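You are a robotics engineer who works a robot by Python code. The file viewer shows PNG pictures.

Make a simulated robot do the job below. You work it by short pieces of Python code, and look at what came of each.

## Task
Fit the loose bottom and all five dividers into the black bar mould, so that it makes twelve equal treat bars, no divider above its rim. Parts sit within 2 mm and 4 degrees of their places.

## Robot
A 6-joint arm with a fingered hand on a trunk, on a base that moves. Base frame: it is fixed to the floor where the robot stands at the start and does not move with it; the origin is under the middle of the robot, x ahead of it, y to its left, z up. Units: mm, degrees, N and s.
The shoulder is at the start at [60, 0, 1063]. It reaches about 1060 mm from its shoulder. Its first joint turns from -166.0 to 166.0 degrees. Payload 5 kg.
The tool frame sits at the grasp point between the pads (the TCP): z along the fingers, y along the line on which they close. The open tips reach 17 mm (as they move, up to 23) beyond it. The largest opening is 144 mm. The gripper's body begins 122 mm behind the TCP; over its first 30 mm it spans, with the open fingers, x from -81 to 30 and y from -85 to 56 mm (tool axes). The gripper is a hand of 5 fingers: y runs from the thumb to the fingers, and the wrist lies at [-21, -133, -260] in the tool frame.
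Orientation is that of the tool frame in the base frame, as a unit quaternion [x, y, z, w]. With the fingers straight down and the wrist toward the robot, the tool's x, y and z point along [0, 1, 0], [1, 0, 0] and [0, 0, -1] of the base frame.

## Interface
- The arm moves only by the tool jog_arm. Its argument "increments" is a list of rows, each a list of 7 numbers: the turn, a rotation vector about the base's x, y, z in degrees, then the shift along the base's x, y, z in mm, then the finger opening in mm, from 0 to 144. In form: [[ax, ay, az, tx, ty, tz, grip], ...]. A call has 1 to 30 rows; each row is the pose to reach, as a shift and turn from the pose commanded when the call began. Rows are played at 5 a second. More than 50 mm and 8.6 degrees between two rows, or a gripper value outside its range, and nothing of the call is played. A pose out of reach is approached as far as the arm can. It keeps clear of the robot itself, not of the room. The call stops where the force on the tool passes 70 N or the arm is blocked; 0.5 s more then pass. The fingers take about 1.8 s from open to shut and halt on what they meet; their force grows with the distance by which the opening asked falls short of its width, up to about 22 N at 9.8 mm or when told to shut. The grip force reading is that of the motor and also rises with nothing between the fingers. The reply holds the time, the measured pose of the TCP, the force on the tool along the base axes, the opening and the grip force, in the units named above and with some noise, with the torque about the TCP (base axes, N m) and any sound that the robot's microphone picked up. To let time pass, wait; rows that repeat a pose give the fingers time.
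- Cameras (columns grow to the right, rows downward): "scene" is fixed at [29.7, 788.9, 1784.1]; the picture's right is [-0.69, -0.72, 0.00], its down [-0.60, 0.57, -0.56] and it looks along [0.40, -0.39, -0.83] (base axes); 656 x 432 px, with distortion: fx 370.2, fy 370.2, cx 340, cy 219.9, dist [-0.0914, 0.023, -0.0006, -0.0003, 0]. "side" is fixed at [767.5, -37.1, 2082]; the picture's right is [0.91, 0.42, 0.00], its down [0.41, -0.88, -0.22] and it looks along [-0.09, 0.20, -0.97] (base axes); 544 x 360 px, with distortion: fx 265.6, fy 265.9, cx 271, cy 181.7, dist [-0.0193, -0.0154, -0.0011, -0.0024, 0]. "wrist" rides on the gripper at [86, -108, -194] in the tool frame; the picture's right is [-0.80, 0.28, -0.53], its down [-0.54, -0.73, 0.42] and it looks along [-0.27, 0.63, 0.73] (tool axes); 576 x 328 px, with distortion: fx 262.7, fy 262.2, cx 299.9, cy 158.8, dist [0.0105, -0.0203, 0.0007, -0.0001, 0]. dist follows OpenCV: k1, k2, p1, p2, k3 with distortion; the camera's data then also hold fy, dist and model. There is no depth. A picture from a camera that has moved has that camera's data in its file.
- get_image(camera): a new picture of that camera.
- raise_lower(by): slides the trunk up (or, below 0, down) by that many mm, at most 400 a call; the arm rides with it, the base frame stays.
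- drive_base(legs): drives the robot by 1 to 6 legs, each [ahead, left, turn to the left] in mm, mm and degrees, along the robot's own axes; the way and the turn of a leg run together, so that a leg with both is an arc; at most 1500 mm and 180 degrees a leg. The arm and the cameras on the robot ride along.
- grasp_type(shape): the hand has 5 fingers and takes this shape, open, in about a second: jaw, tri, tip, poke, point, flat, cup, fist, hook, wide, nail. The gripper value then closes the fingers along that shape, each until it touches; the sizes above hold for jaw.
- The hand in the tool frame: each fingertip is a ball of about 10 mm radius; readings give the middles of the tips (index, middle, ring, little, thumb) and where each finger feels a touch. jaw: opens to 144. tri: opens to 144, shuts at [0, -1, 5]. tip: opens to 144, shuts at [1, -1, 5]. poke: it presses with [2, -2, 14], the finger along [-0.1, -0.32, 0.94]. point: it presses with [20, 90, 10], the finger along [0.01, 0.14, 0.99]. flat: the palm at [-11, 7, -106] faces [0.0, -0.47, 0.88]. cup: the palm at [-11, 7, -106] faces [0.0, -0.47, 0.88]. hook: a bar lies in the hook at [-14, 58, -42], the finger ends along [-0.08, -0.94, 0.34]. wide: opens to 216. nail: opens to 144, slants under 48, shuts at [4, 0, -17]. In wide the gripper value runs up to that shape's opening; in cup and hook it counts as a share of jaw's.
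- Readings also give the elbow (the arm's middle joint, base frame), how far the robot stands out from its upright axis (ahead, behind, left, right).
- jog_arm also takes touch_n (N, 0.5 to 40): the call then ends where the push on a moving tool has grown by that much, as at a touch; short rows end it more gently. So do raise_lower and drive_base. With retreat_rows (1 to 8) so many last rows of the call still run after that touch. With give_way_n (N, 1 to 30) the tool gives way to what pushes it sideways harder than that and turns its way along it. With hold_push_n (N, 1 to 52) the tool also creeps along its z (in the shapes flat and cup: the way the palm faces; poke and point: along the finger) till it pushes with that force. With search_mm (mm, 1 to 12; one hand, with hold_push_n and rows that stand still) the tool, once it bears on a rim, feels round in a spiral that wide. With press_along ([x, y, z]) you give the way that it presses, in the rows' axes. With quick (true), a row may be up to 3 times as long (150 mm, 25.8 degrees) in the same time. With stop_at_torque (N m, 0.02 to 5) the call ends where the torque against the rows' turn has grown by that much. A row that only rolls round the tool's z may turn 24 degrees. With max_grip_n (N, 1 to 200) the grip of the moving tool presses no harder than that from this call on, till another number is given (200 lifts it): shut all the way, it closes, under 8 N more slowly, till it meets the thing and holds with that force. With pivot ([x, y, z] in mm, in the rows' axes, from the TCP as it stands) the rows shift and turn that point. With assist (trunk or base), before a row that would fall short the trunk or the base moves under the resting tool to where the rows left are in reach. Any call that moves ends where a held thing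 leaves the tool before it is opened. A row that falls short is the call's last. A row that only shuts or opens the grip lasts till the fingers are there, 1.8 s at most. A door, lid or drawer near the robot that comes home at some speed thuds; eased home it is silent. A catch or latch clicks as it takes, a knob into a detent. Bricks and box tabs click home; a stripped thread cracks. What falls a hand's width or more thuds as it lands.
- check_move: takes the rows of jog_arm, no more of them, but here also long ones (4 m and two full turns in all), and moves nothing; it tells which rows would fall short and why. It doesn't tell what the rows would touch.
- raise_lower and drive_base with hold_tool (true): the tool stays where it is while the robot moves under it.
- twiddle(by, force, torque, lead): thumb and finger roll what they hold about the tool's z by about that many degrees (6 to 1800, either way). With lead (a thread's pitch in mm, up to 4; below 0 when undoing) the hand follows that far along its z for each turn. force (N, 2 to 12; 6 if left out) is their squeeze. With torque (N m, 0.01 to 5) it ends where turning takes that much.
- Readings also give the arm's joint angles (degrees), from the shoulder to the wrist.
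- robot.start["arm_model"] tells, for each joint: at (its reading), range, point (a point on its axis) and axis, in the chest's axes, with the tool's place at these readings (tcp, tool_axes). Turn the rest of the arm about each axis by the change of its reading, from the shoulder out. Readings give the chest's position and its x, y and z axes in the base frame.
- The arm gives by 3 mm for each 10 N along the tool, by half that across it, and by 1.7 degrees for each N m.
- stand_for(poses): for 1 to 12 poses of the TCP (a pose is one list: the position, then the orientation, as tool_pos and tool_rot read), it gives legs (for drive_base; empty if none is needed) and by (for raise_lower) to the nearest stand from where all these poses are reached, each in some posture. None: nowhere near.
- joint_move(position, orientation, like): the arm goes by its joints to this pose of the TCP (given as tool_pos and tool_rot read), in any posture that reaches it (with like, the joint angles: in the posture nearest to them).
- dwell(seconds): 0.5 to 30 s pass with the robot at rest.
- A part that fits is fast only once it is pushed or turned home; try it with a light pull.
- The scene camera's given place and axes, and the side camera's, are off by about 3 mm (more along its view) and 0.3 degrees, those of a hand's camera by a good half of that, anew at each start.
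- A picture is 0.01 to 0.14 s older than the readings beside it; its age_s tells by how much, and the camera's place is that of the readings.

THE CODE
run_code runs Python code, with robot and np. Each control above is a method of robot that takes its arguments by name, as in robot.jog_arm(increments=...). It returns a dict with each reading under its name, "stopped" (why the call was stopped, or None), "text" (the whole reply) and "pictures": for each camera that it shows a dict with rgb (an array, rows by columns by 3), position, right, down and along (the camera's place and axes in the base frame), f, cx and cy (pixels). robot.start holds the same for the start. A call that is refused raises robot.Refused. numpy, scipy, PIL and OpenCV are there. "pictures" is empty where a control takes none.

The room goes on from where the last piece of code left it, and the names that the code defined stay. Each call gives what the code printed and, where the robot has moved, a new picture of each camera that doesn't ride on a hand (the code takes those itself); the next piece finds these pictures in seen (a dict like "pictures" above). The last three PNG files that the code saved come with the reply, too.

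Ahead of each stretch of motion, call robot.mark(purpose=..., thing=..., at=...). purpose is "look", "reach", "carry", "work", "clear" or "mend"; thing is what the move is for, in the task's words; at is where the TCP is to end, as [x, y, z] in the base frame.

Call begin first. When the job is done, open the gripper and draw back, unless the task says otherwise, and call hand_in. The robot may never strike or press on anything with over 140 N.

Request:
begin()

```text
The code runs in /workdir/runs/start0.
clock: 0.0
tool_pos: [516.1, -93.2, 1098.7]
tool_rot: [0.707, 0.707, -0.001, 0.0]
ft_force: [-0.1, 0.4, -0.1]
torque: [-0.02, -0.01, 0.01]
finger_gap: 143.7
gripper_force: 0.0
shape: jaw
fingertips: [[8.7, 80.7, 4.8], [-15.6, 82.0, 5.4], [-38.6, 82.9, -0.3], [-60.6, 79.4, -25.9], [0.2, -82.5, 2.8]]
joint angles: [19.6, -17.0, 0.0, 120.0, 4.0, 50.1, -41.7]
elbow: [-0.4, 21.8, 1411.2]
trunk travel left (down, up): [-472.0, 118.0]
robot x, y, heading: [0.6, 0.9, -0.1]
stands out: [624.0, 319.0, 319.0, 319.0]
chest position: [1.4, -0.1, 1062.6]
chest axes: [[1.0, 0.0, -0.0003], [0.0, 1.0, -0.0002], [0.0003, 0.0002, 1.0]]
at 0 s; pictures: scene, side
```

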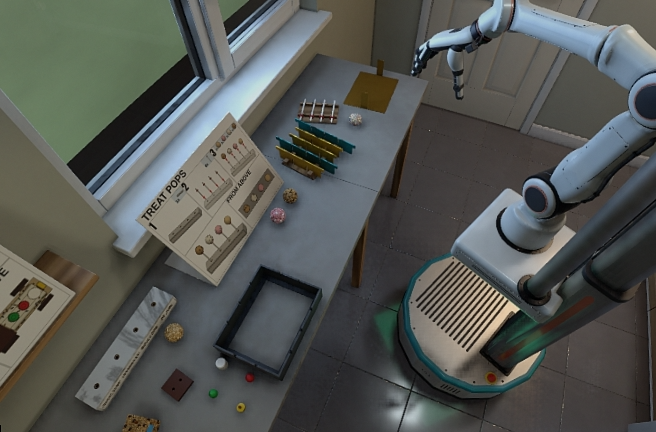

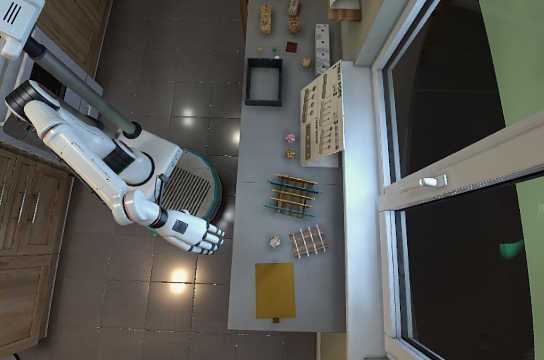

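```python
import numpy as np, cv2
from PIL import Image
print(robot.start.keys())
print(robot.start['arm_model'])
print(robot.start.get('text'))
P=robot.start['pictures']
for k,v in P.items():
    print(k,{a:(b if a!='rgb' else b.shape) for a,b in v.items()})
def save(img,name): Image.fromarray(img).save(name)
def crop(img,x0,y0,x1,y1,s,name):
    c=cv2.resize(img[y0:y1,x0:x1],None,fx=s,fy=s,interpolation=cv2.INTER_CUBIC)
    save(c,name); return c
crop(P['scene']['rgb'],200,250,340,400,7,'a.png')
crop(P['scene']['rgb'],260,50,420,200,7,'b.png')
crop(P['side']['rgb'],230,160,350,335,6,'c.png')
```

```text
dict_keys(['stopped', 'text', 'clock', 'tool_pos', 'tool_rot', 'ft_force', 'torque', 'finger_gap', 'gripper_force', 'shape', 'fingertips', 'joint angles', 'elbow', 'trunk travel left (down, up)', 'robot x, y, heading', 'stands out', 'chest position', 'chest axes', 'pictures', 'arm_model'])
{'at': [19.61, -17.05, 0.0, 119.96, 4.01, 50.09, -41.74], 'range': [[-164.0, 164.0], [-84.0, 118.0], [0.0, 0.0], [2.0, 147.0], [-164.0, 164.0], [-164.0, 164.0], [-172.0, 172.0]], 'point': [[59.7, -0.2, -171.4], [59.6, -0.2, 0.3], [30.3, 10.2, 101.7], [-2.9, 21.9, 349.9], [125.9, -24.0, 358.7], [382.0, -115.2, 296.4], [424.2, -115.2, 240.5]], 'axis': [[0.0003, 0.0002, -1.0], [0.3357, 0.942, 0.0003], [0.0, 0.0, 0.0], [0.3357, 0.942, 0.0003], [0.9182, -0.3271, -0.2233], [0.7619, 0.6455, -0.0524], [0.602, -0.0005, -0.7985]], 'slides': [False, False, False, False, False, False, False], 'tcp': [515.4, -94.0, 36.3], 'tool_axes': [[0.0007, 1.0, -0.0001], [1.0, -0.0007, 0.0003], [0.0003, -0.0001, -1.0]]}
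clock: 0.0
tool_pos: [516.1, -93.2, 1098.7]
tool_rot: [0.707, 0.707, -0.001, 0.0]
ft_force: [-0.1, 0.4, -0.1]
torque: [-0.02, -0.01, 0.01]
finger_gap: 143.7
gripper_force: 0.0
shape: jaw
fingertips: [[8.7, 80.7, 4.8], [-15.6, 82.0, 5.4], [-38.6, 82.9, -0.3], [-60.6, 79.4, -25.9], [0.2, -82.5, 2.8]]
joint angles: [19.6, -17.0, 0.0, 120.0, 4.0, 50.1, -41.7]
elbow: [-0.4, 21.8, 1411.2]
trunk travel left (down, up): [-472.0, 118.0]
robot x, y, heading: [0.6, 0.9, -0.1]
stands out: [624.0, 319.0, 319.0, 319.0]
chest position: [1.4, -0.1, 1062.6]
chest axes: [[1.0, 0.0, -0.0003], [0.0, 1.0, -0.0002], [0.0003, 0.0002, 1.0]]
scene {'position': array([  29.7,  788.9, 1784.1]), 'right': array([-0.6936, -0.7203,  0.    ]), 'down': array([-0.5966,  0.5745, -0.5604]), 'along': array([ 0.4036, -0.3887, -0.8282]), 'f': 370.2, 'cx': 340.0, 'cy': 219.9, 'fy': 370.2, 'dist': array([-0.0914,  0.023 , -0.0006, -0.0003,  0.    ]), 'model': 'radial', 'age_s': 0.082, 'rgb': (432, 656, 3)}
wrist {'position': array([ 409.6,   -6.4, 1293.2]), 'right': array([ 0.2857, -0.7954,  0.5344]), 'down': array([-0.7255, -0.5439, -0.4216]), 'along': array([ 0.626 , -0.2674, -0.7326]), 'f': 262.7, 'cx': 299.9, 'cy': 158.8, 'fy': 262.2, 'dist': array([ 0.0105, -0.0203,  0.0007, -0.0001,  0.    ]), 'model': 'radial', 'age_s': 0.104, 'rgb': (328, 576, 3)}
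side {'position': array([ 767.5,  -37.1, 2082. ]), 'right': array([0.9059, 0.4234, 0.    ]), 'down': array([ 0.4127, -0.883 , -0.2237]), 'along': array([-0.0947,  0.2026, -0.9747]), 'f': 265.6, 'cx': 271.0, 'cy': 181.7, 'fy': 265.9, 'dist': array([-0.0193, -0.0154, -0.0011, -0.0024,  0.    ]), 'model': 'radial', 'age_s': 0.104, 'rgb': (360, 544, 3)}
at 0 s; pictures: a.png, b.png, c.png
```

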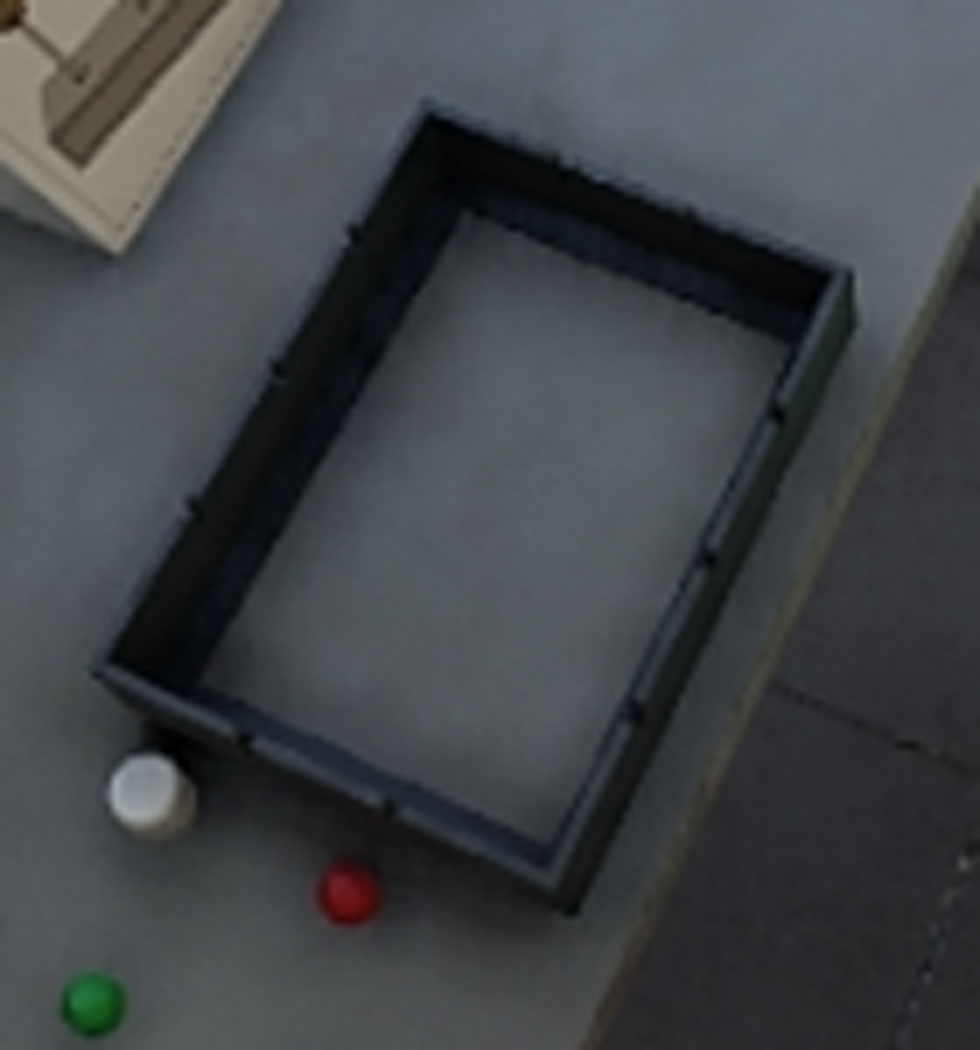

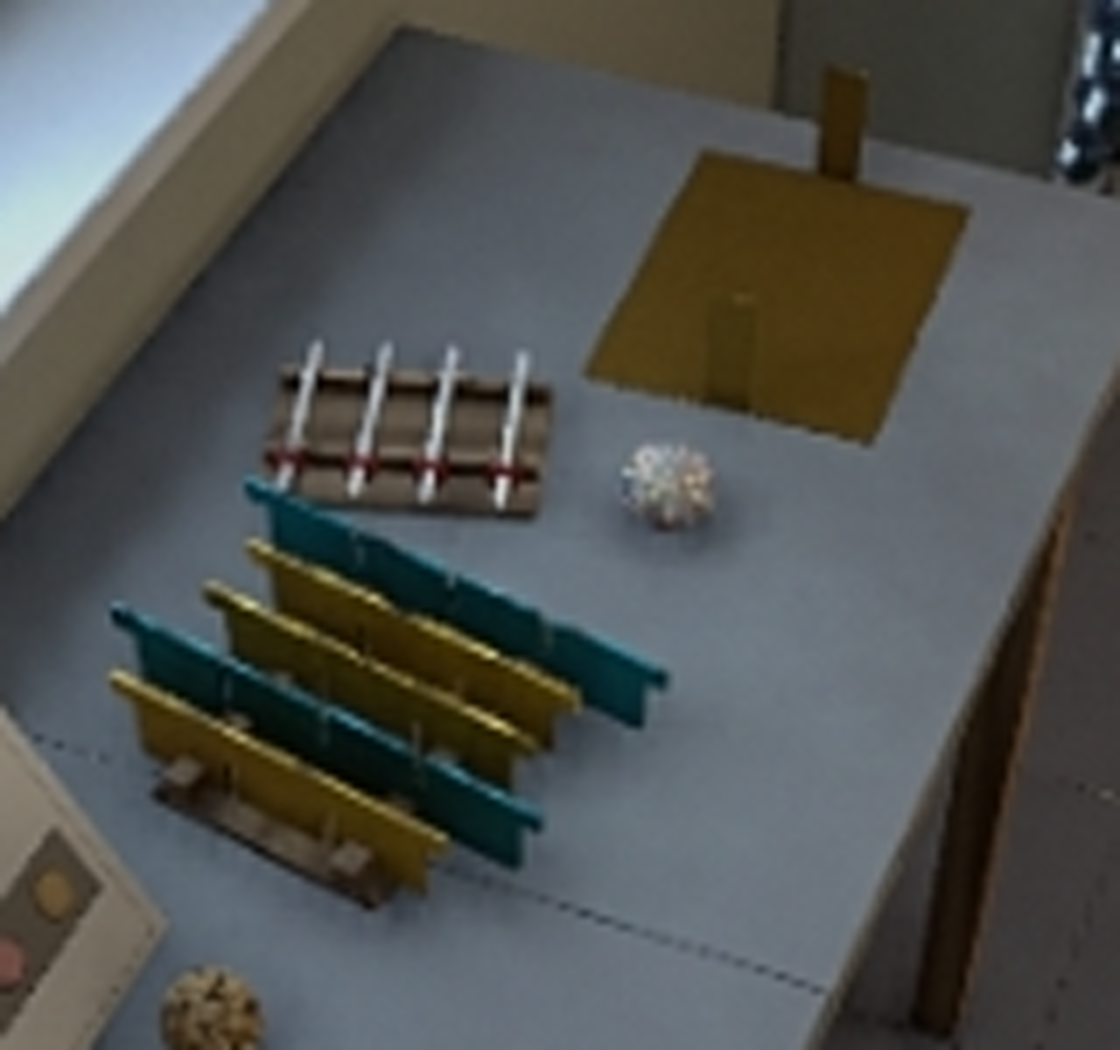

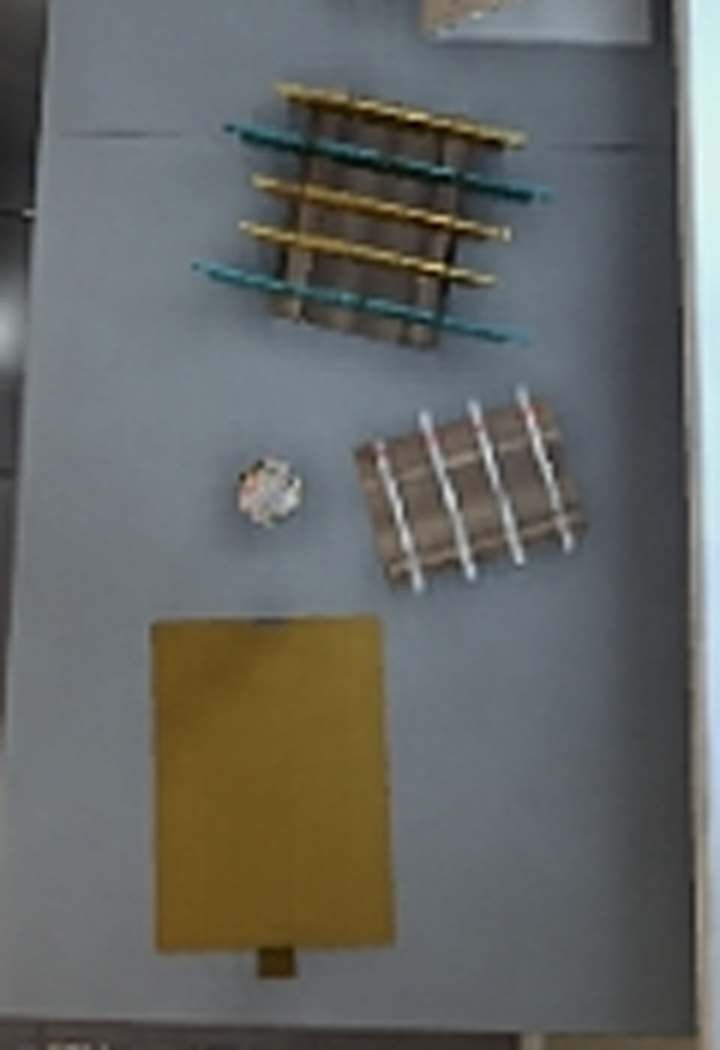

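```python
def grab(cam,n=8):
    ims=[];p=None
    for i in range(n):
        r=robot.get_image(camera=cam)
        p=r['pictures'][cam]; ims.append(p['rgb'].astype(np.float32))
    p=dict(p); p['avg']=np.mean(ims,0); p['rgb']=np.clip(p['avg']+.5,0,255).astype(np.uint8)
    return p
S0=grab('scene',12); D0=grab('side',12); W0=grab('wrist',8)
def gam(img,g=0.6): return (255*(np.clip(img,0,255)/255.)**g).astype(np.uint8)
crop(W0['rgb'],0,0,576,328,2,'a.png')
crop(gam(D0['avg']),230,40,350,180,8,'b.png')
crop(S0['rgb'],0,0,656,432,2,'c.png')
print(robot.get_image(camera='side')['text'])
```

```text
taken
at 0 s; pictures: a.png, b.png, c.png
```

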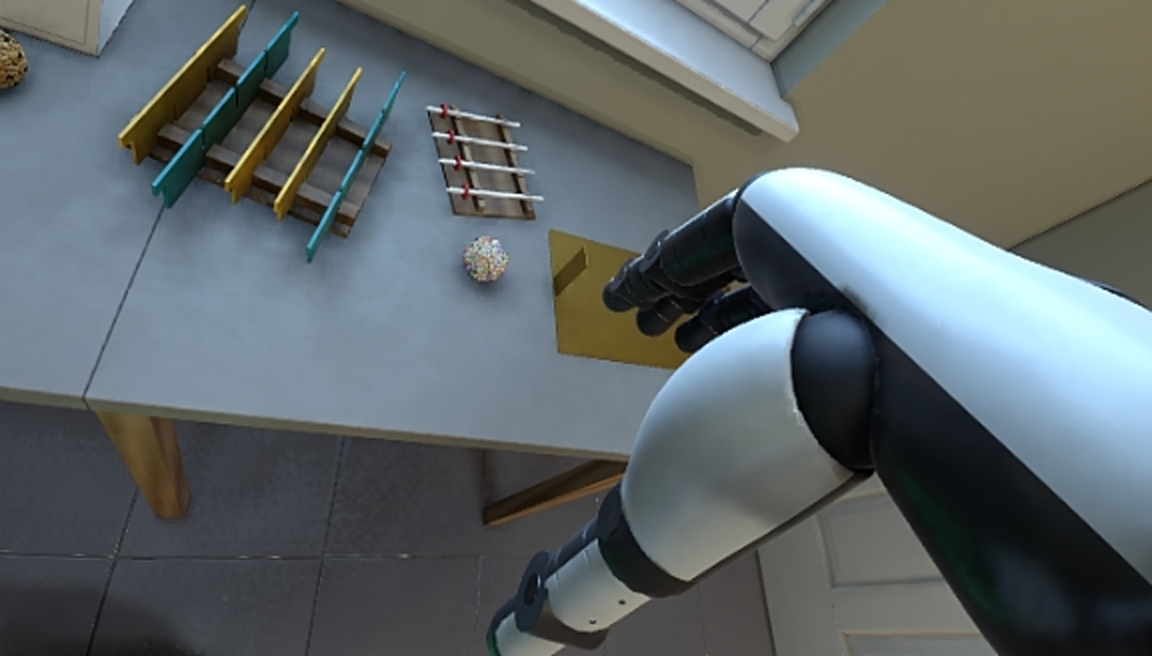

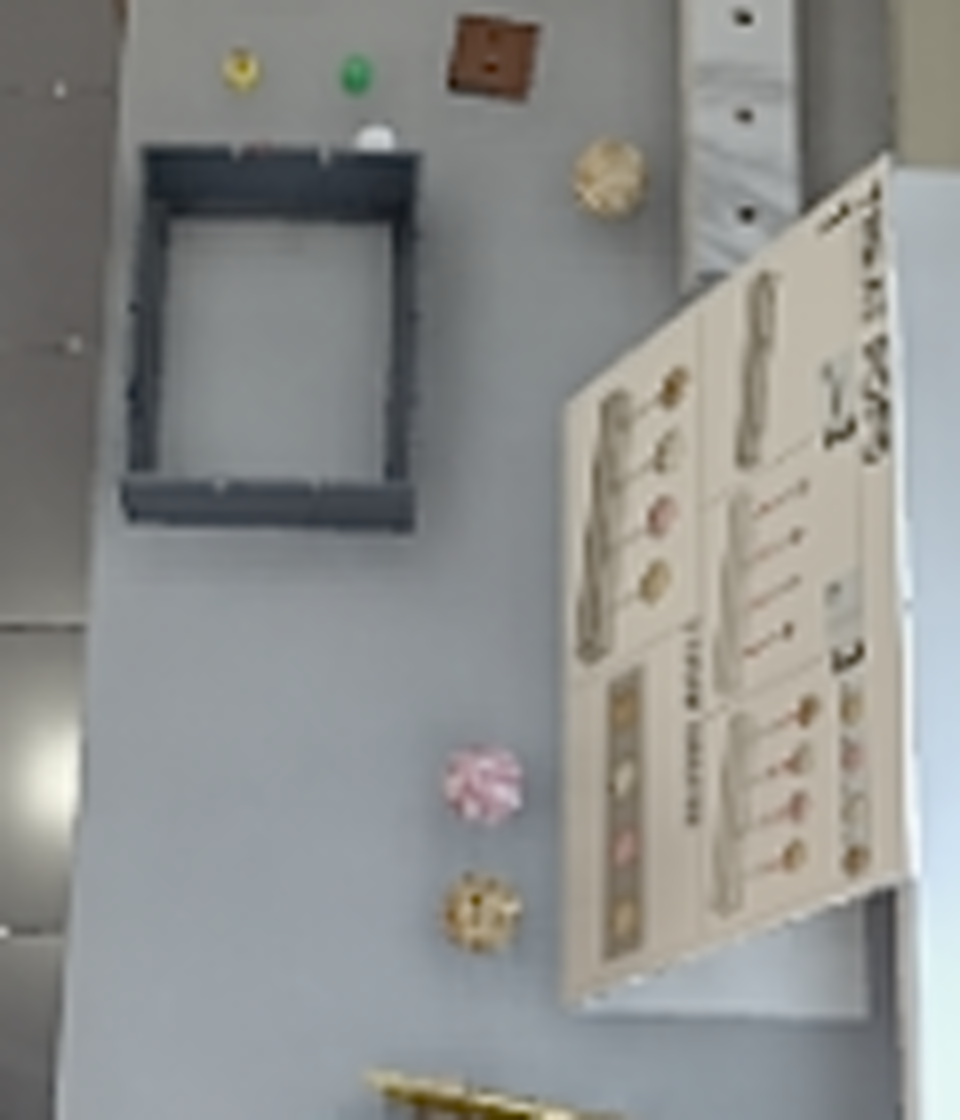

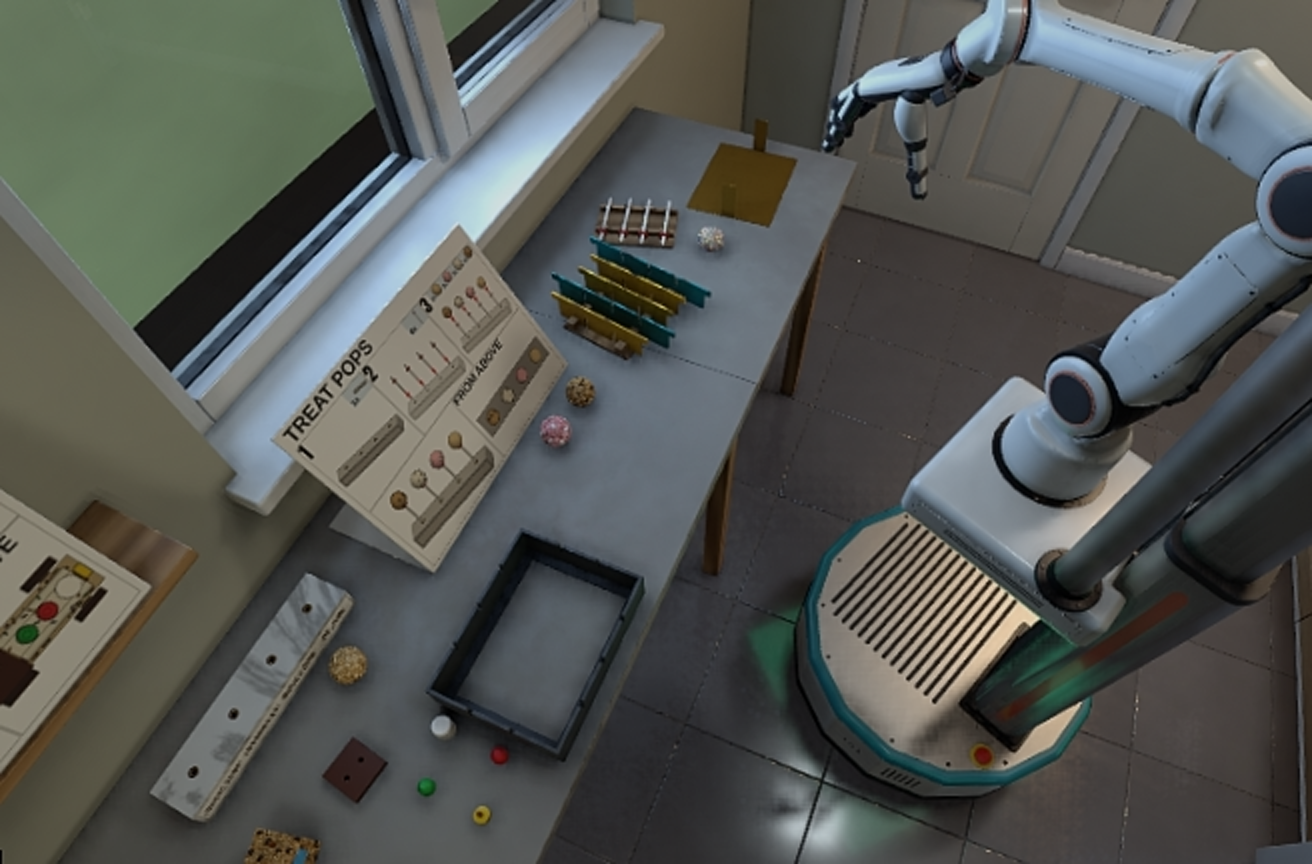

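```python
from scipy.spatial.transform import Rotation as Rot
from scipy.optimize import least_squares
def KM(p): return np.array([[p['f'],0,p['cx']],[0,p['fy'],p['cy']],[0,0,1.]])
def RM(p):
    R=np.array([p['right'],p['down'],p['along']],float)
    u,s,vt=np.linalg.svd(R); return u@vt
def proj(p,X):
    X=np.atleast_2d(np.array(X,float)); c=(X-p['position'])@RM(p).T
    x=c[:,0]/c[:,2]; y=c[:,1]/c[:,2]; k1,k2,p1,p2,k3=p['dist']; r2=x*x+y*y
    f=1+k1*r2+k2*r2**2+k3*r2**3
    xd=x*f+2*p1*x*y+p2*(r2+2*x*x); yd=y*f+p1*(r2+2*y*y)+2*p2*x*y
    return np.stack([p['f']*xd+p['cx'],p['fy']*yd+p['cy']],1)
def ray(p,uv):
    n=cv2.undistortPointsIter(np.array([[uv]],np.float64),KM(p),np.array(p['dist'],float),None,None,(3,100,1e-9))[0,0]
    d=RM(p).T@np.array([n[0],n[1],1]); return d/np.linalg.norm(d)
def onz(p,uv,z):
    d=ray(p,uv); return p['position']+d*(z-p['position'][2])/d[2]
def tri(*obs):
    A=np.zeros((3,3));b=np.zeros(3)
    for p,uv in obs:
        d=ray(p,uv);M=np.eye(3)-np.outer(d,d);A+=M;b+=M@p['position']
    X=np.linalg.solve(A,b)
    return X.round(1),[np.round(proj(p,X)[0]-uv,2) for p,uv in obs]
def view(p,x0,y0,x1,y1,s,name,g=0.7,lines=None,pts=None,grid=True,gain=1.0):
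    img=p['avg'] if 'avg' in p else p['rgb'].astype(np.float32)
    c=cv2.resize(img[y0:y1,x0:x1],None,fx=s,fy=s,interpolation=cv2.INTER_CUBIC)
    c=np.ascontiguousarray(gam(c*gain,g))
    T=lambda uv:((np.array(uv)-[x0,y0]+.5)*s-.5)
    if grid:
        for x in range((x0+9)//10*10,x1,10):
            u=int(round(T([x,0])[0])); cv2.line(c,(u,0),(u,8),(255,255,0),1); cv2.putText(c,str(x),(u-12,20),0,0.38,(255,255,0),1)
        for y in range((y0+9)//10*10,y1,10):
            v=int(round(T([0,y])[1])); cv2.line(c,(0,v),(8,v),(255,255,0),1); cv2.putText(c,str(y),(10,v+4),0,0.38,(255,255,0),1)
    if lines:
        for L in lines:
            L=np.array(L,float)
            Q=np.concatenate([np.linspace(L[i],L[i+1],8) for i in range(len(L)-1)])
            uv=T(proj(p,Q)); cv2.polylines(c,[np.round(uv*16).astype(np.int32)],False,(255,0,0),1,cv2.LINE_AA,4)
    if pts is not None:
        for uv in T(proj(p,pts)): cv2.circle(c,tuple(np.round(uv*16).astype(int)),40,(255,0,255),1,cv2.LINE_AA,4)
    if name: save(c,name)
    return c
def U(x0,y0,s,u,v): return np.array([x0+(u+.5)/s-.5,y0+(v+.5)/s-.5])
view(S0,335,50,410,125,13,'a.png')
view(D0,245,255,305,335,13,'b.png')
view(W0,40,0,220,140,6,'c.png')
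```

```text
at 0 s; pictures: a.png, b.png, c.png
```

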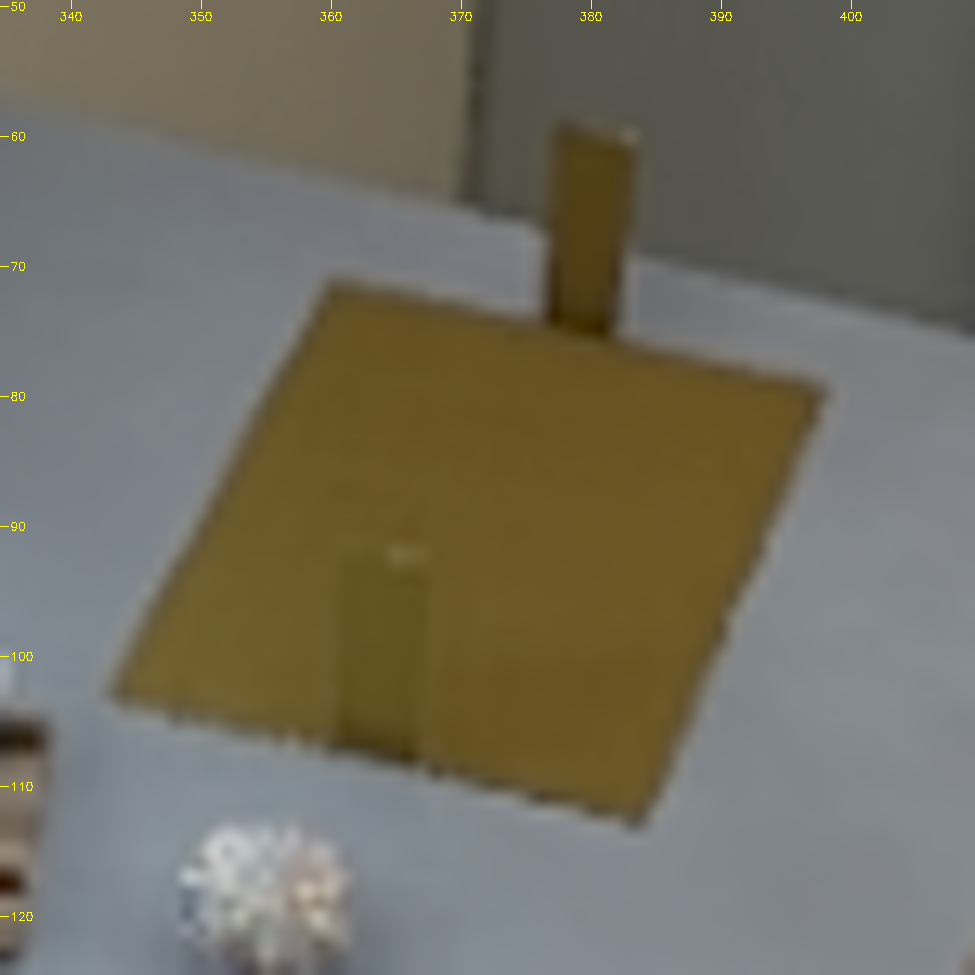

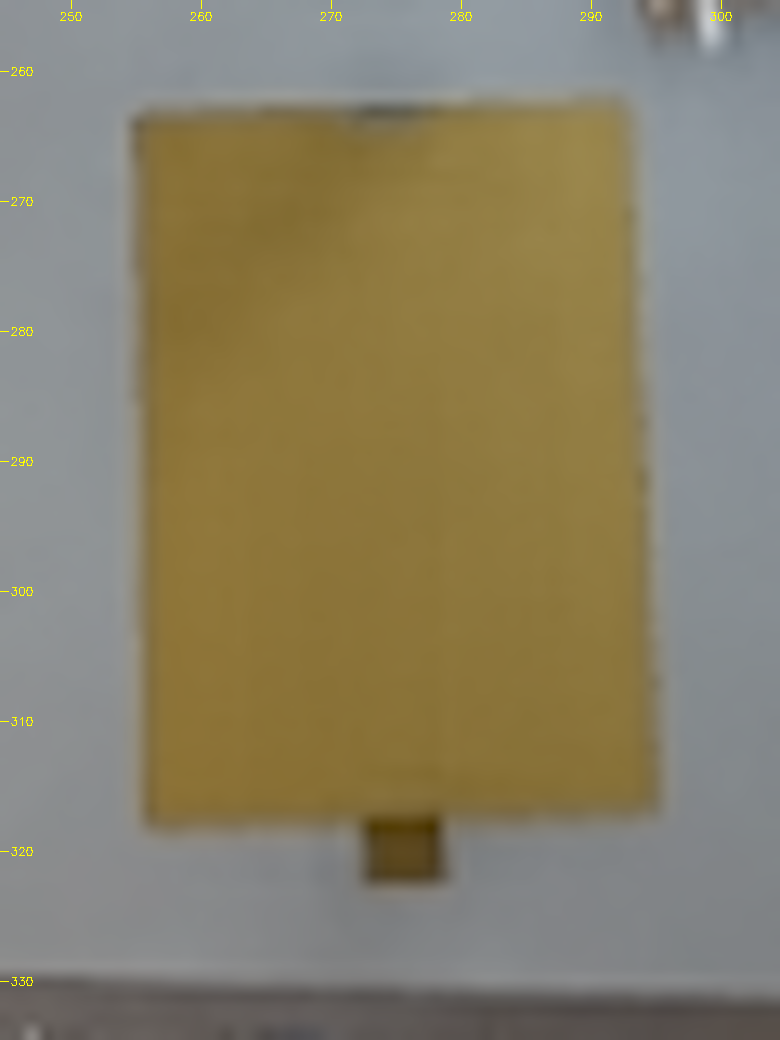

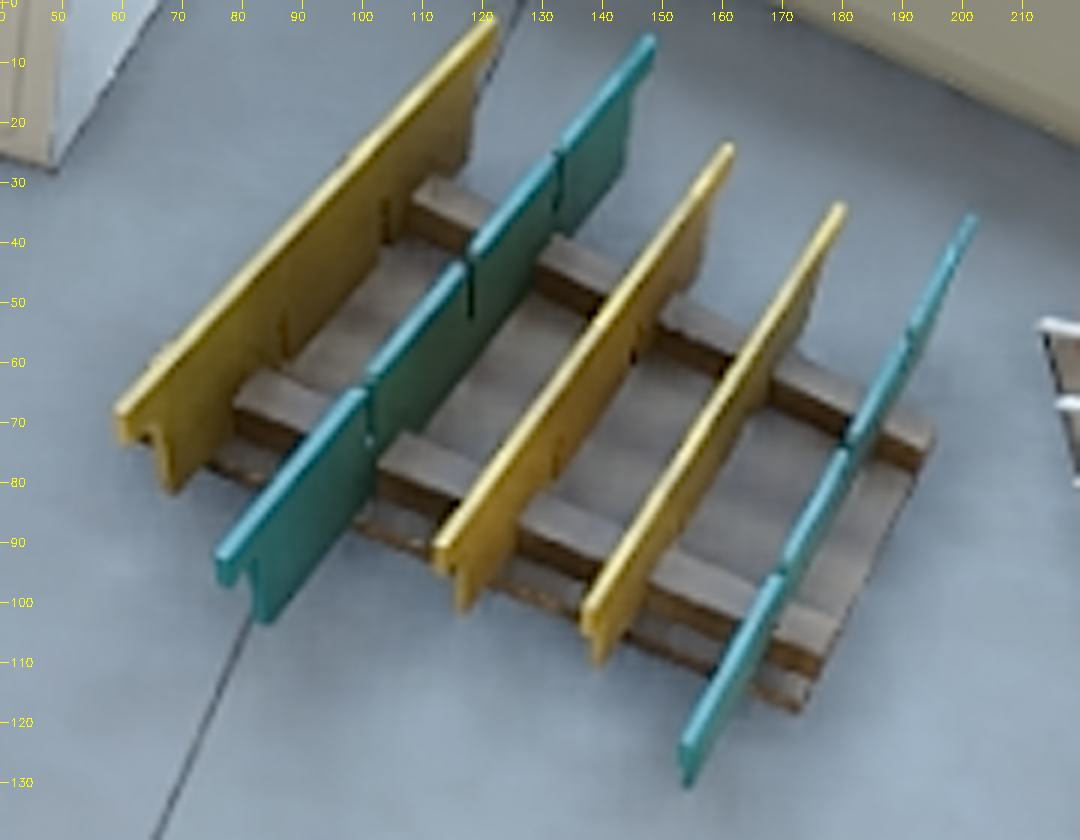

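```python
s=lambda u,v:U(335,50,13,u,v); d=lambda u,v:U(245,255,13,u,v); w=lambda u,v:U(40,0,6,u,v)
print('plate corners')
for a,b in [((107,700),(630,97)),((645,828),(133,112)),((830,385),(143,830)),((328,277),(662,815))]:
    print(tri((S0,s(*a)),(D0,d(*b))))
print('tab far top',tri((S0,s(553,118)),(D0,d(446,884))),tri((S0,s(640,130)),(D0,d(363,886))))
print('tab near top',tri((S0,s(340,540)),(D0,d(428,115))),tri((S0,s(430,552)),(D0,d(348,117))))
view(S0,208,258,330,388,8,'a.png',g=0.5)
view(D0,240,50,290,112,16,'b.png',g=0.6)
view(W0,260,100,360,200,10,'c.png',g=0.7)
```

```text
plate corners
(array([899.1, -70.1, 818.3]), [array([1.09, 0.09]), array([ 0.92, -0.31])])
(array([ 743.2, -148.2,  817.2]), [array([1.31, 0.  ]), array([ 1.09, -0.33])])
(array([ 848.4, -356.5,  821.6]), [array([ 1.22, -0.04]), array([ 1.15, -0.38])])
(array([1005.2, -278.6,  821.3]), [array([1.17, 0.05]), array([ 1.12, -0.38])])
tab far top (array([ 937.8, -310.2,  898.6]), [array([1.43, 0.01]), array([ 1.39, -0.47])]) (array([ 913. , -322.3,  900.5]), [array([ 1.1 , -0.01]), array([ 1.07, -0.36])])
tab near top (array([ 833. , -101.1,  897.6]), [array([1.17, 0.05]), array([ 1.  , -0.32])]) (array([ 808.8, -113.1,  900.4]), [array([1.01, 0.03]), array([ 0.86, -0.27])])
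at 0 s; pictures: a.png, b.png, c.png
```

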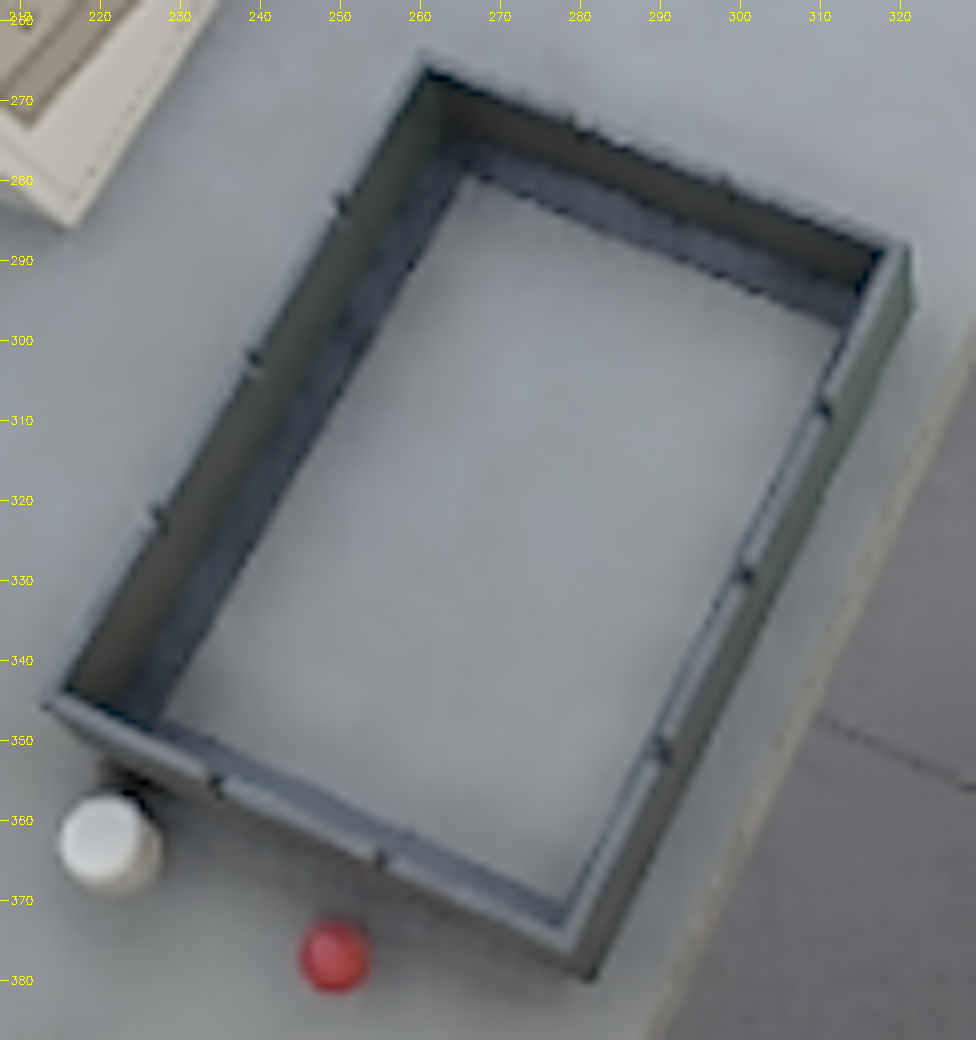

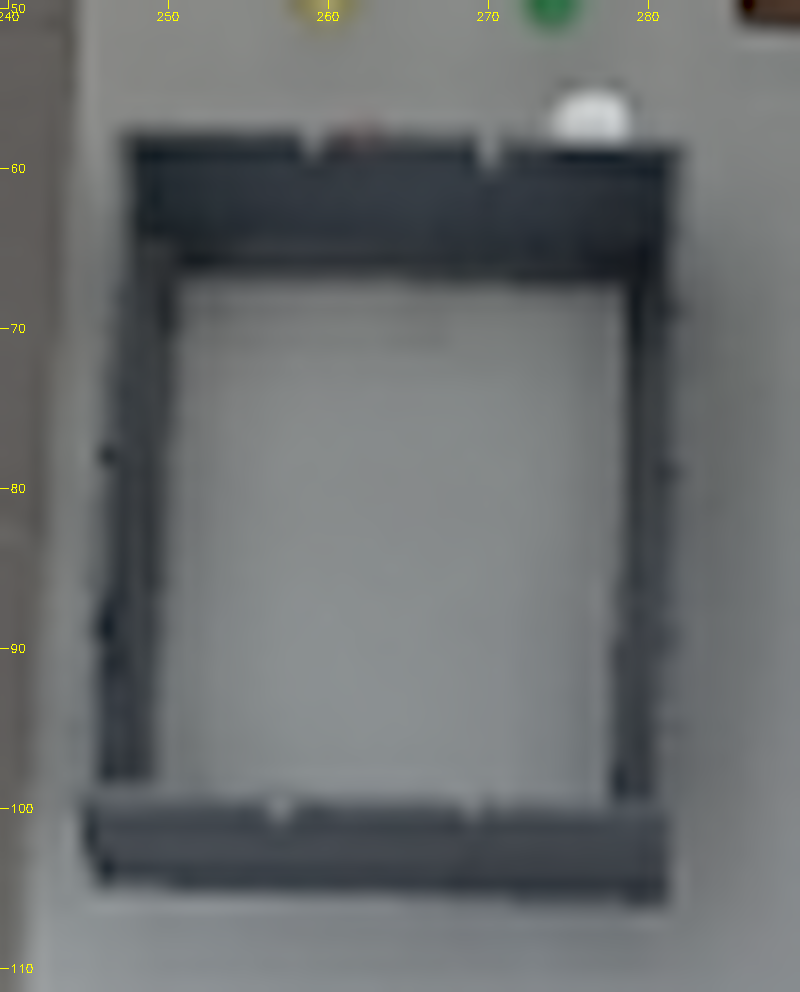

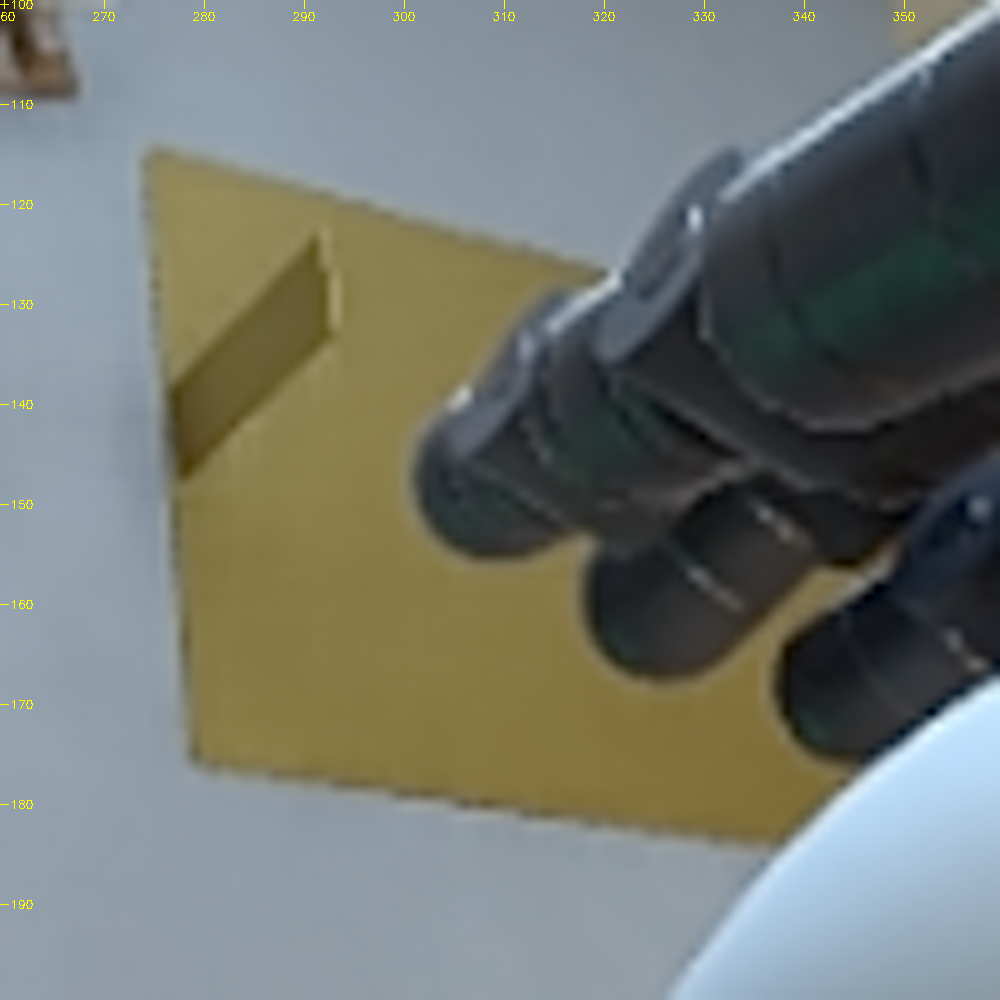

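```python
s2=lambda u,v:U(208,258,8,u,v); d2=lambda u,v:U(240,50,16,u,v); w2=lambda u,v:U(260,100,10,u,v)
for a,b in [((424,52),(668,805)),((910,243),(85,800)),((570,955),(122,131)),((42,706),(685,148))]:
    print('rim',tri((S0,s2(*a)),(D0,d2(*b))))
print('bottom corner',tri((S0,s2(918,310)),(D0,d2(98,890))))
print('notches',tri((S0,s2(215,782)),(D0,d2(488,148))),tri((S0,s2(380,858)),(D0,d2(312,140))))
print('plate',tri((S0,s(107,700)),(D0,d(630,97)),(W0,w2(143,146))),tri((S0,s(645,828)),(D0,d(133,112)),(W0,w2(190,767))))
print('plate',tri((S0,s(107,700)),(W0,w2(143,146))),tri((D0,d(630,97)),(W0,w2(143,146))))
print('tab',tri((S0,s(340,540)),(D0,d(428,115)),(W0,w2(324,229))),tri((S0,s(430,552)),(D0,d(348,117)),(W0,w2(338,335))))
view(S0,270,112,362,188,12,'a.png')
view(D0,258,168,326,224,16,'b.png')
view(S0,150,170,330,432,4,'c.png')
```

```text
rim (array([519.2, 620.5, 871.9]), [array([0.54, 0.06]), array([ 0.27, -0.13])])
rim (array([351.4, 545.8, 868.6]), [array([0.65, 0.05]), array([ 0.33, -0.11])])
rim (array([253.3, 771.5, 866.4]), [array([0.76, 0.05]), array([ 0.31, -0.13])])
rim (array([423.4, 845.2, 865.4]), [array([0.57, 0.05]), array([ 0.23, -0.14])])
bottom corner (array([350.6, 545.6, 812. ]), [array([0.74, 0.06]), array([ 0.37, -0.12])])
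notches (array([365.9, 817.9, 866.6]), [array([1.22, 0.09]), array([ 0.5 , -0.27])]) (array([312.8, 794.7, 868.3]), [array([1.22, 0.09]), array([ 0.5 , -0.24])])
plate (array([899. , -71.1, 813.8]), [array([1.28, 0.88]), array([ 0.73, -0.18]), array([ 0.76, -1.13])]) (array([ 742.6, -148.9,  814.7]), [array([1.48, 0.5 ]), array([ 0.93, -0.29]), array([ 0.55, -0.93])])
plate (array([905.1, -72.3, 809. ]), [array([0.44, 1.01]), array([ 1.1 , -1.28])]) (array([896.7, -72.2, 811.1]), [array([ 0.12, -0.21]), array([0.33, 0.27])])
tab (array([ 832.9, -103.3,  892. ]), [array([1.52, 1.04]), array([0.72, 0.05]), array([ 0.58, -1.87])]) (array([ 808.4, -115.8,  893.6]), [array([1.47, 1.26]), array([0.5 , 0.16]), array([ 0.74, -2.4 ])])
at 0 s; pictures: a.png, b.png, c.png
```

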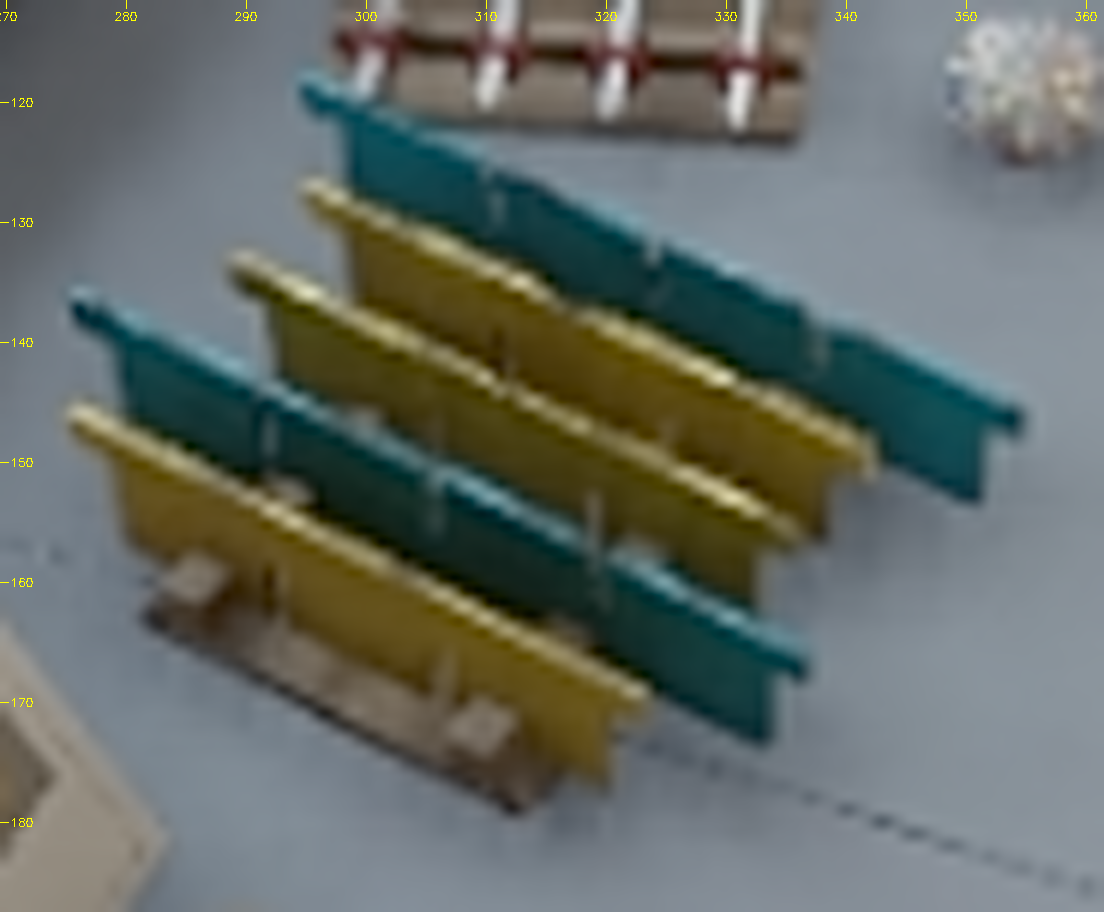

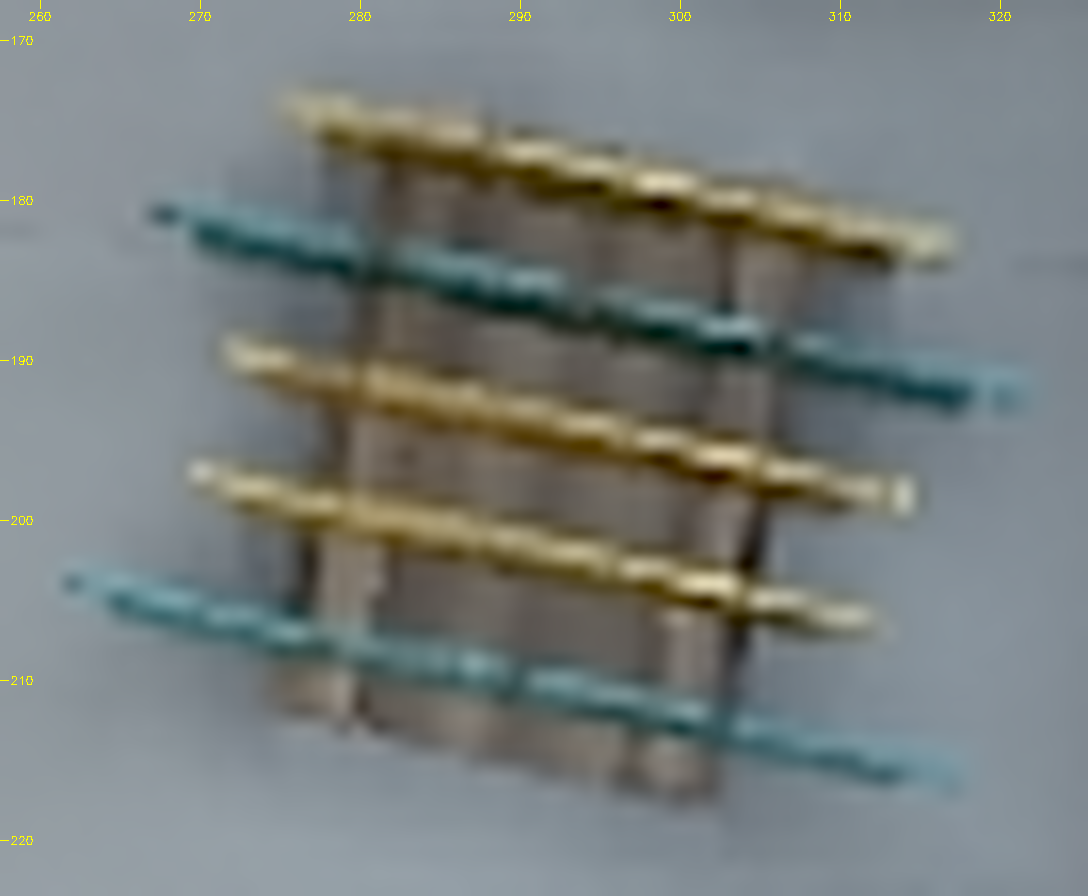

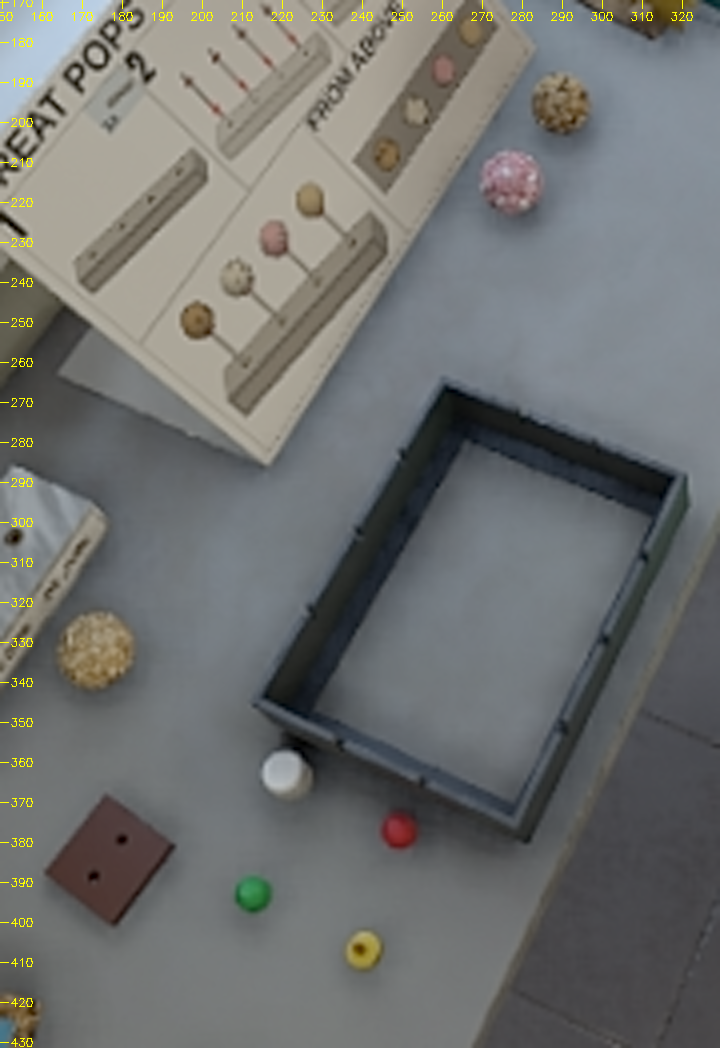

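```python
rs=[robot.get_image(camera='wrist') for i in range(6)]
print(rs[0].keys())
for r in rs: 
    p=r['pictures']['wrist']; print(p['position'],p['right'],p['along'],r.get('tool_pos'),r.get('tool_rot'))
s3=lambda u,v:U(270,112,12,u,v); d3=lambda u,v:U(258,168,16,u,v)
ends={ # top centre of both ends: near (robot side), far
 'Y1n':[(S0,s3(652,690)),(D0,d3(281,100)),(W0,w(119,409))],
 'Y1f':[(S0,s3(68,406)),(D0,d3(955,240)),(W0,w(493,21))],
 'T1n':[(S0,s3(812,652)),(D0,d3(146,200)),(W0,w(222,555))],
 'T1f':[(S0,s3(70,293)),(D0,d3(1032,385)),(W0,w(651,34))],
 'Y2n':[(S0,s3(808,530)),(D0,d3(222,350)),(W0,w(441,544))],
 'Y2f':[(S0,s3(228,258)),(D0,d3(918,492)),(W0,w(729,144))],
 'Y3n':[(S0,s3(878,448)),(D0,d3(188,467)),(W0,w(590,610))],
 'Y3f':[(S0,s3(302,182)),(D0,d3(885,620)),(W0,w(841,205))],
 'T2n':[(S0,s3(1028,405)),(D0,d3(60,573)),(W0,w(686,742))],
 'T2f':[(S0,s3(300,78)),(D0,d3(965,772)),(W0,w(973,216))]}
for k,o in ends.items(): print(k,tri(*o))
view(W0,200,40,290,150,9,'a.png')
view(D0,260,215,335,265,14,'b.png')
view(S0,395,25,480,110,11,'c.png',pts=np.array(robot.start['tool_pos'])+Rot.from_quat(robot.start['tool_rot']).apply(robot.start['fingertips']))
```

```text
dict_keys(['stopped', 'text', 'taken', 'pictures'])
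[ 409.6   -6.4 1293.2] [ 0.2857 -0.7954  0.5344] [ 0.626  -0.2674 -0.7326] None None
[ 409.6   -6.4 1293.2] [ 0.2857 -0.7954  0.5344] [ 0.626  -0.2674 -0.7326] None None
[ 409.6   -6.4 1293.2] [ 0.2857 -0.7954  0.5344] [ 0.626  -0.2674 -0.7326] None None
[ 409.6   -6.4 1293.2] [ 0.2857 -0.7954  0.5344] [ 0.626  -0.2674 -0.7326] None None
[ 409.6   -6.4 1293.2] [ 0.2857 -0.7954  0.5344] [ 0.626  -0.2674 -0.7326] None None
[ 409.6   -6.4 1293.2] [ 0.2857 -0.7954  0.5344] [ 0.626  -0.2674 -0.7326] None None
Y1n (array([653.9, 256.6, 869.1]), [array([1.07, 0.6 ]), array([0.45, 0.5 ]), array([-1.63, -2.17])])
Y1f (array([851.8, 302.9, 866.1]), [array([1.53, 1.19]), array([0.66, 0.56]), array([-1.01, -2.92])])
T1n (array([632.6, 213.6, 869.5]), [array([1.63, 0.4 ]), array([0.93, 0.43]), array([-2.33, -1.72])])
T1f (array([888.9, 273.2, 867.2]), [array([1.44, 0.91]), array([0.74, 0.36]), array([-0.81, -2.08])])
Y2n (array([669.6, 182.8, 868.4]), [array([0.97, 0.23]), array([0.55, 0.23]), array([-1.14, -0.95])])
Y2f (array([869.8, 230.1, 865.5]), [array([1.11, 0.95]), array([0.44, 0.33]), array([-0.25, -2.03])])
Y3n (array([676.5, 146.6, 870.1]), [array([1.37, 0.37]), array([0.7 , 0.43]), array([-1.69, -1.61])])
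Y3f (array([876.9, 192.7, 866.8]), [array([1.64, 1.06]), array([0.81, 0.21]), array([-0.2 , -2.08])])
T2n (array([656.6, 104. , 871.8]), [array([1.69, 0.46]), array([0.85, 0.24]), array([-1.03, -1.7 ])])
T2f (array([914.7, 162.5, 866.3]), [array([1.53, 1.  ]), array([0.79, 0.17]), array([-0.09, -1.81])])
at 0 s; pictures: a.png, b.png, c.png
```

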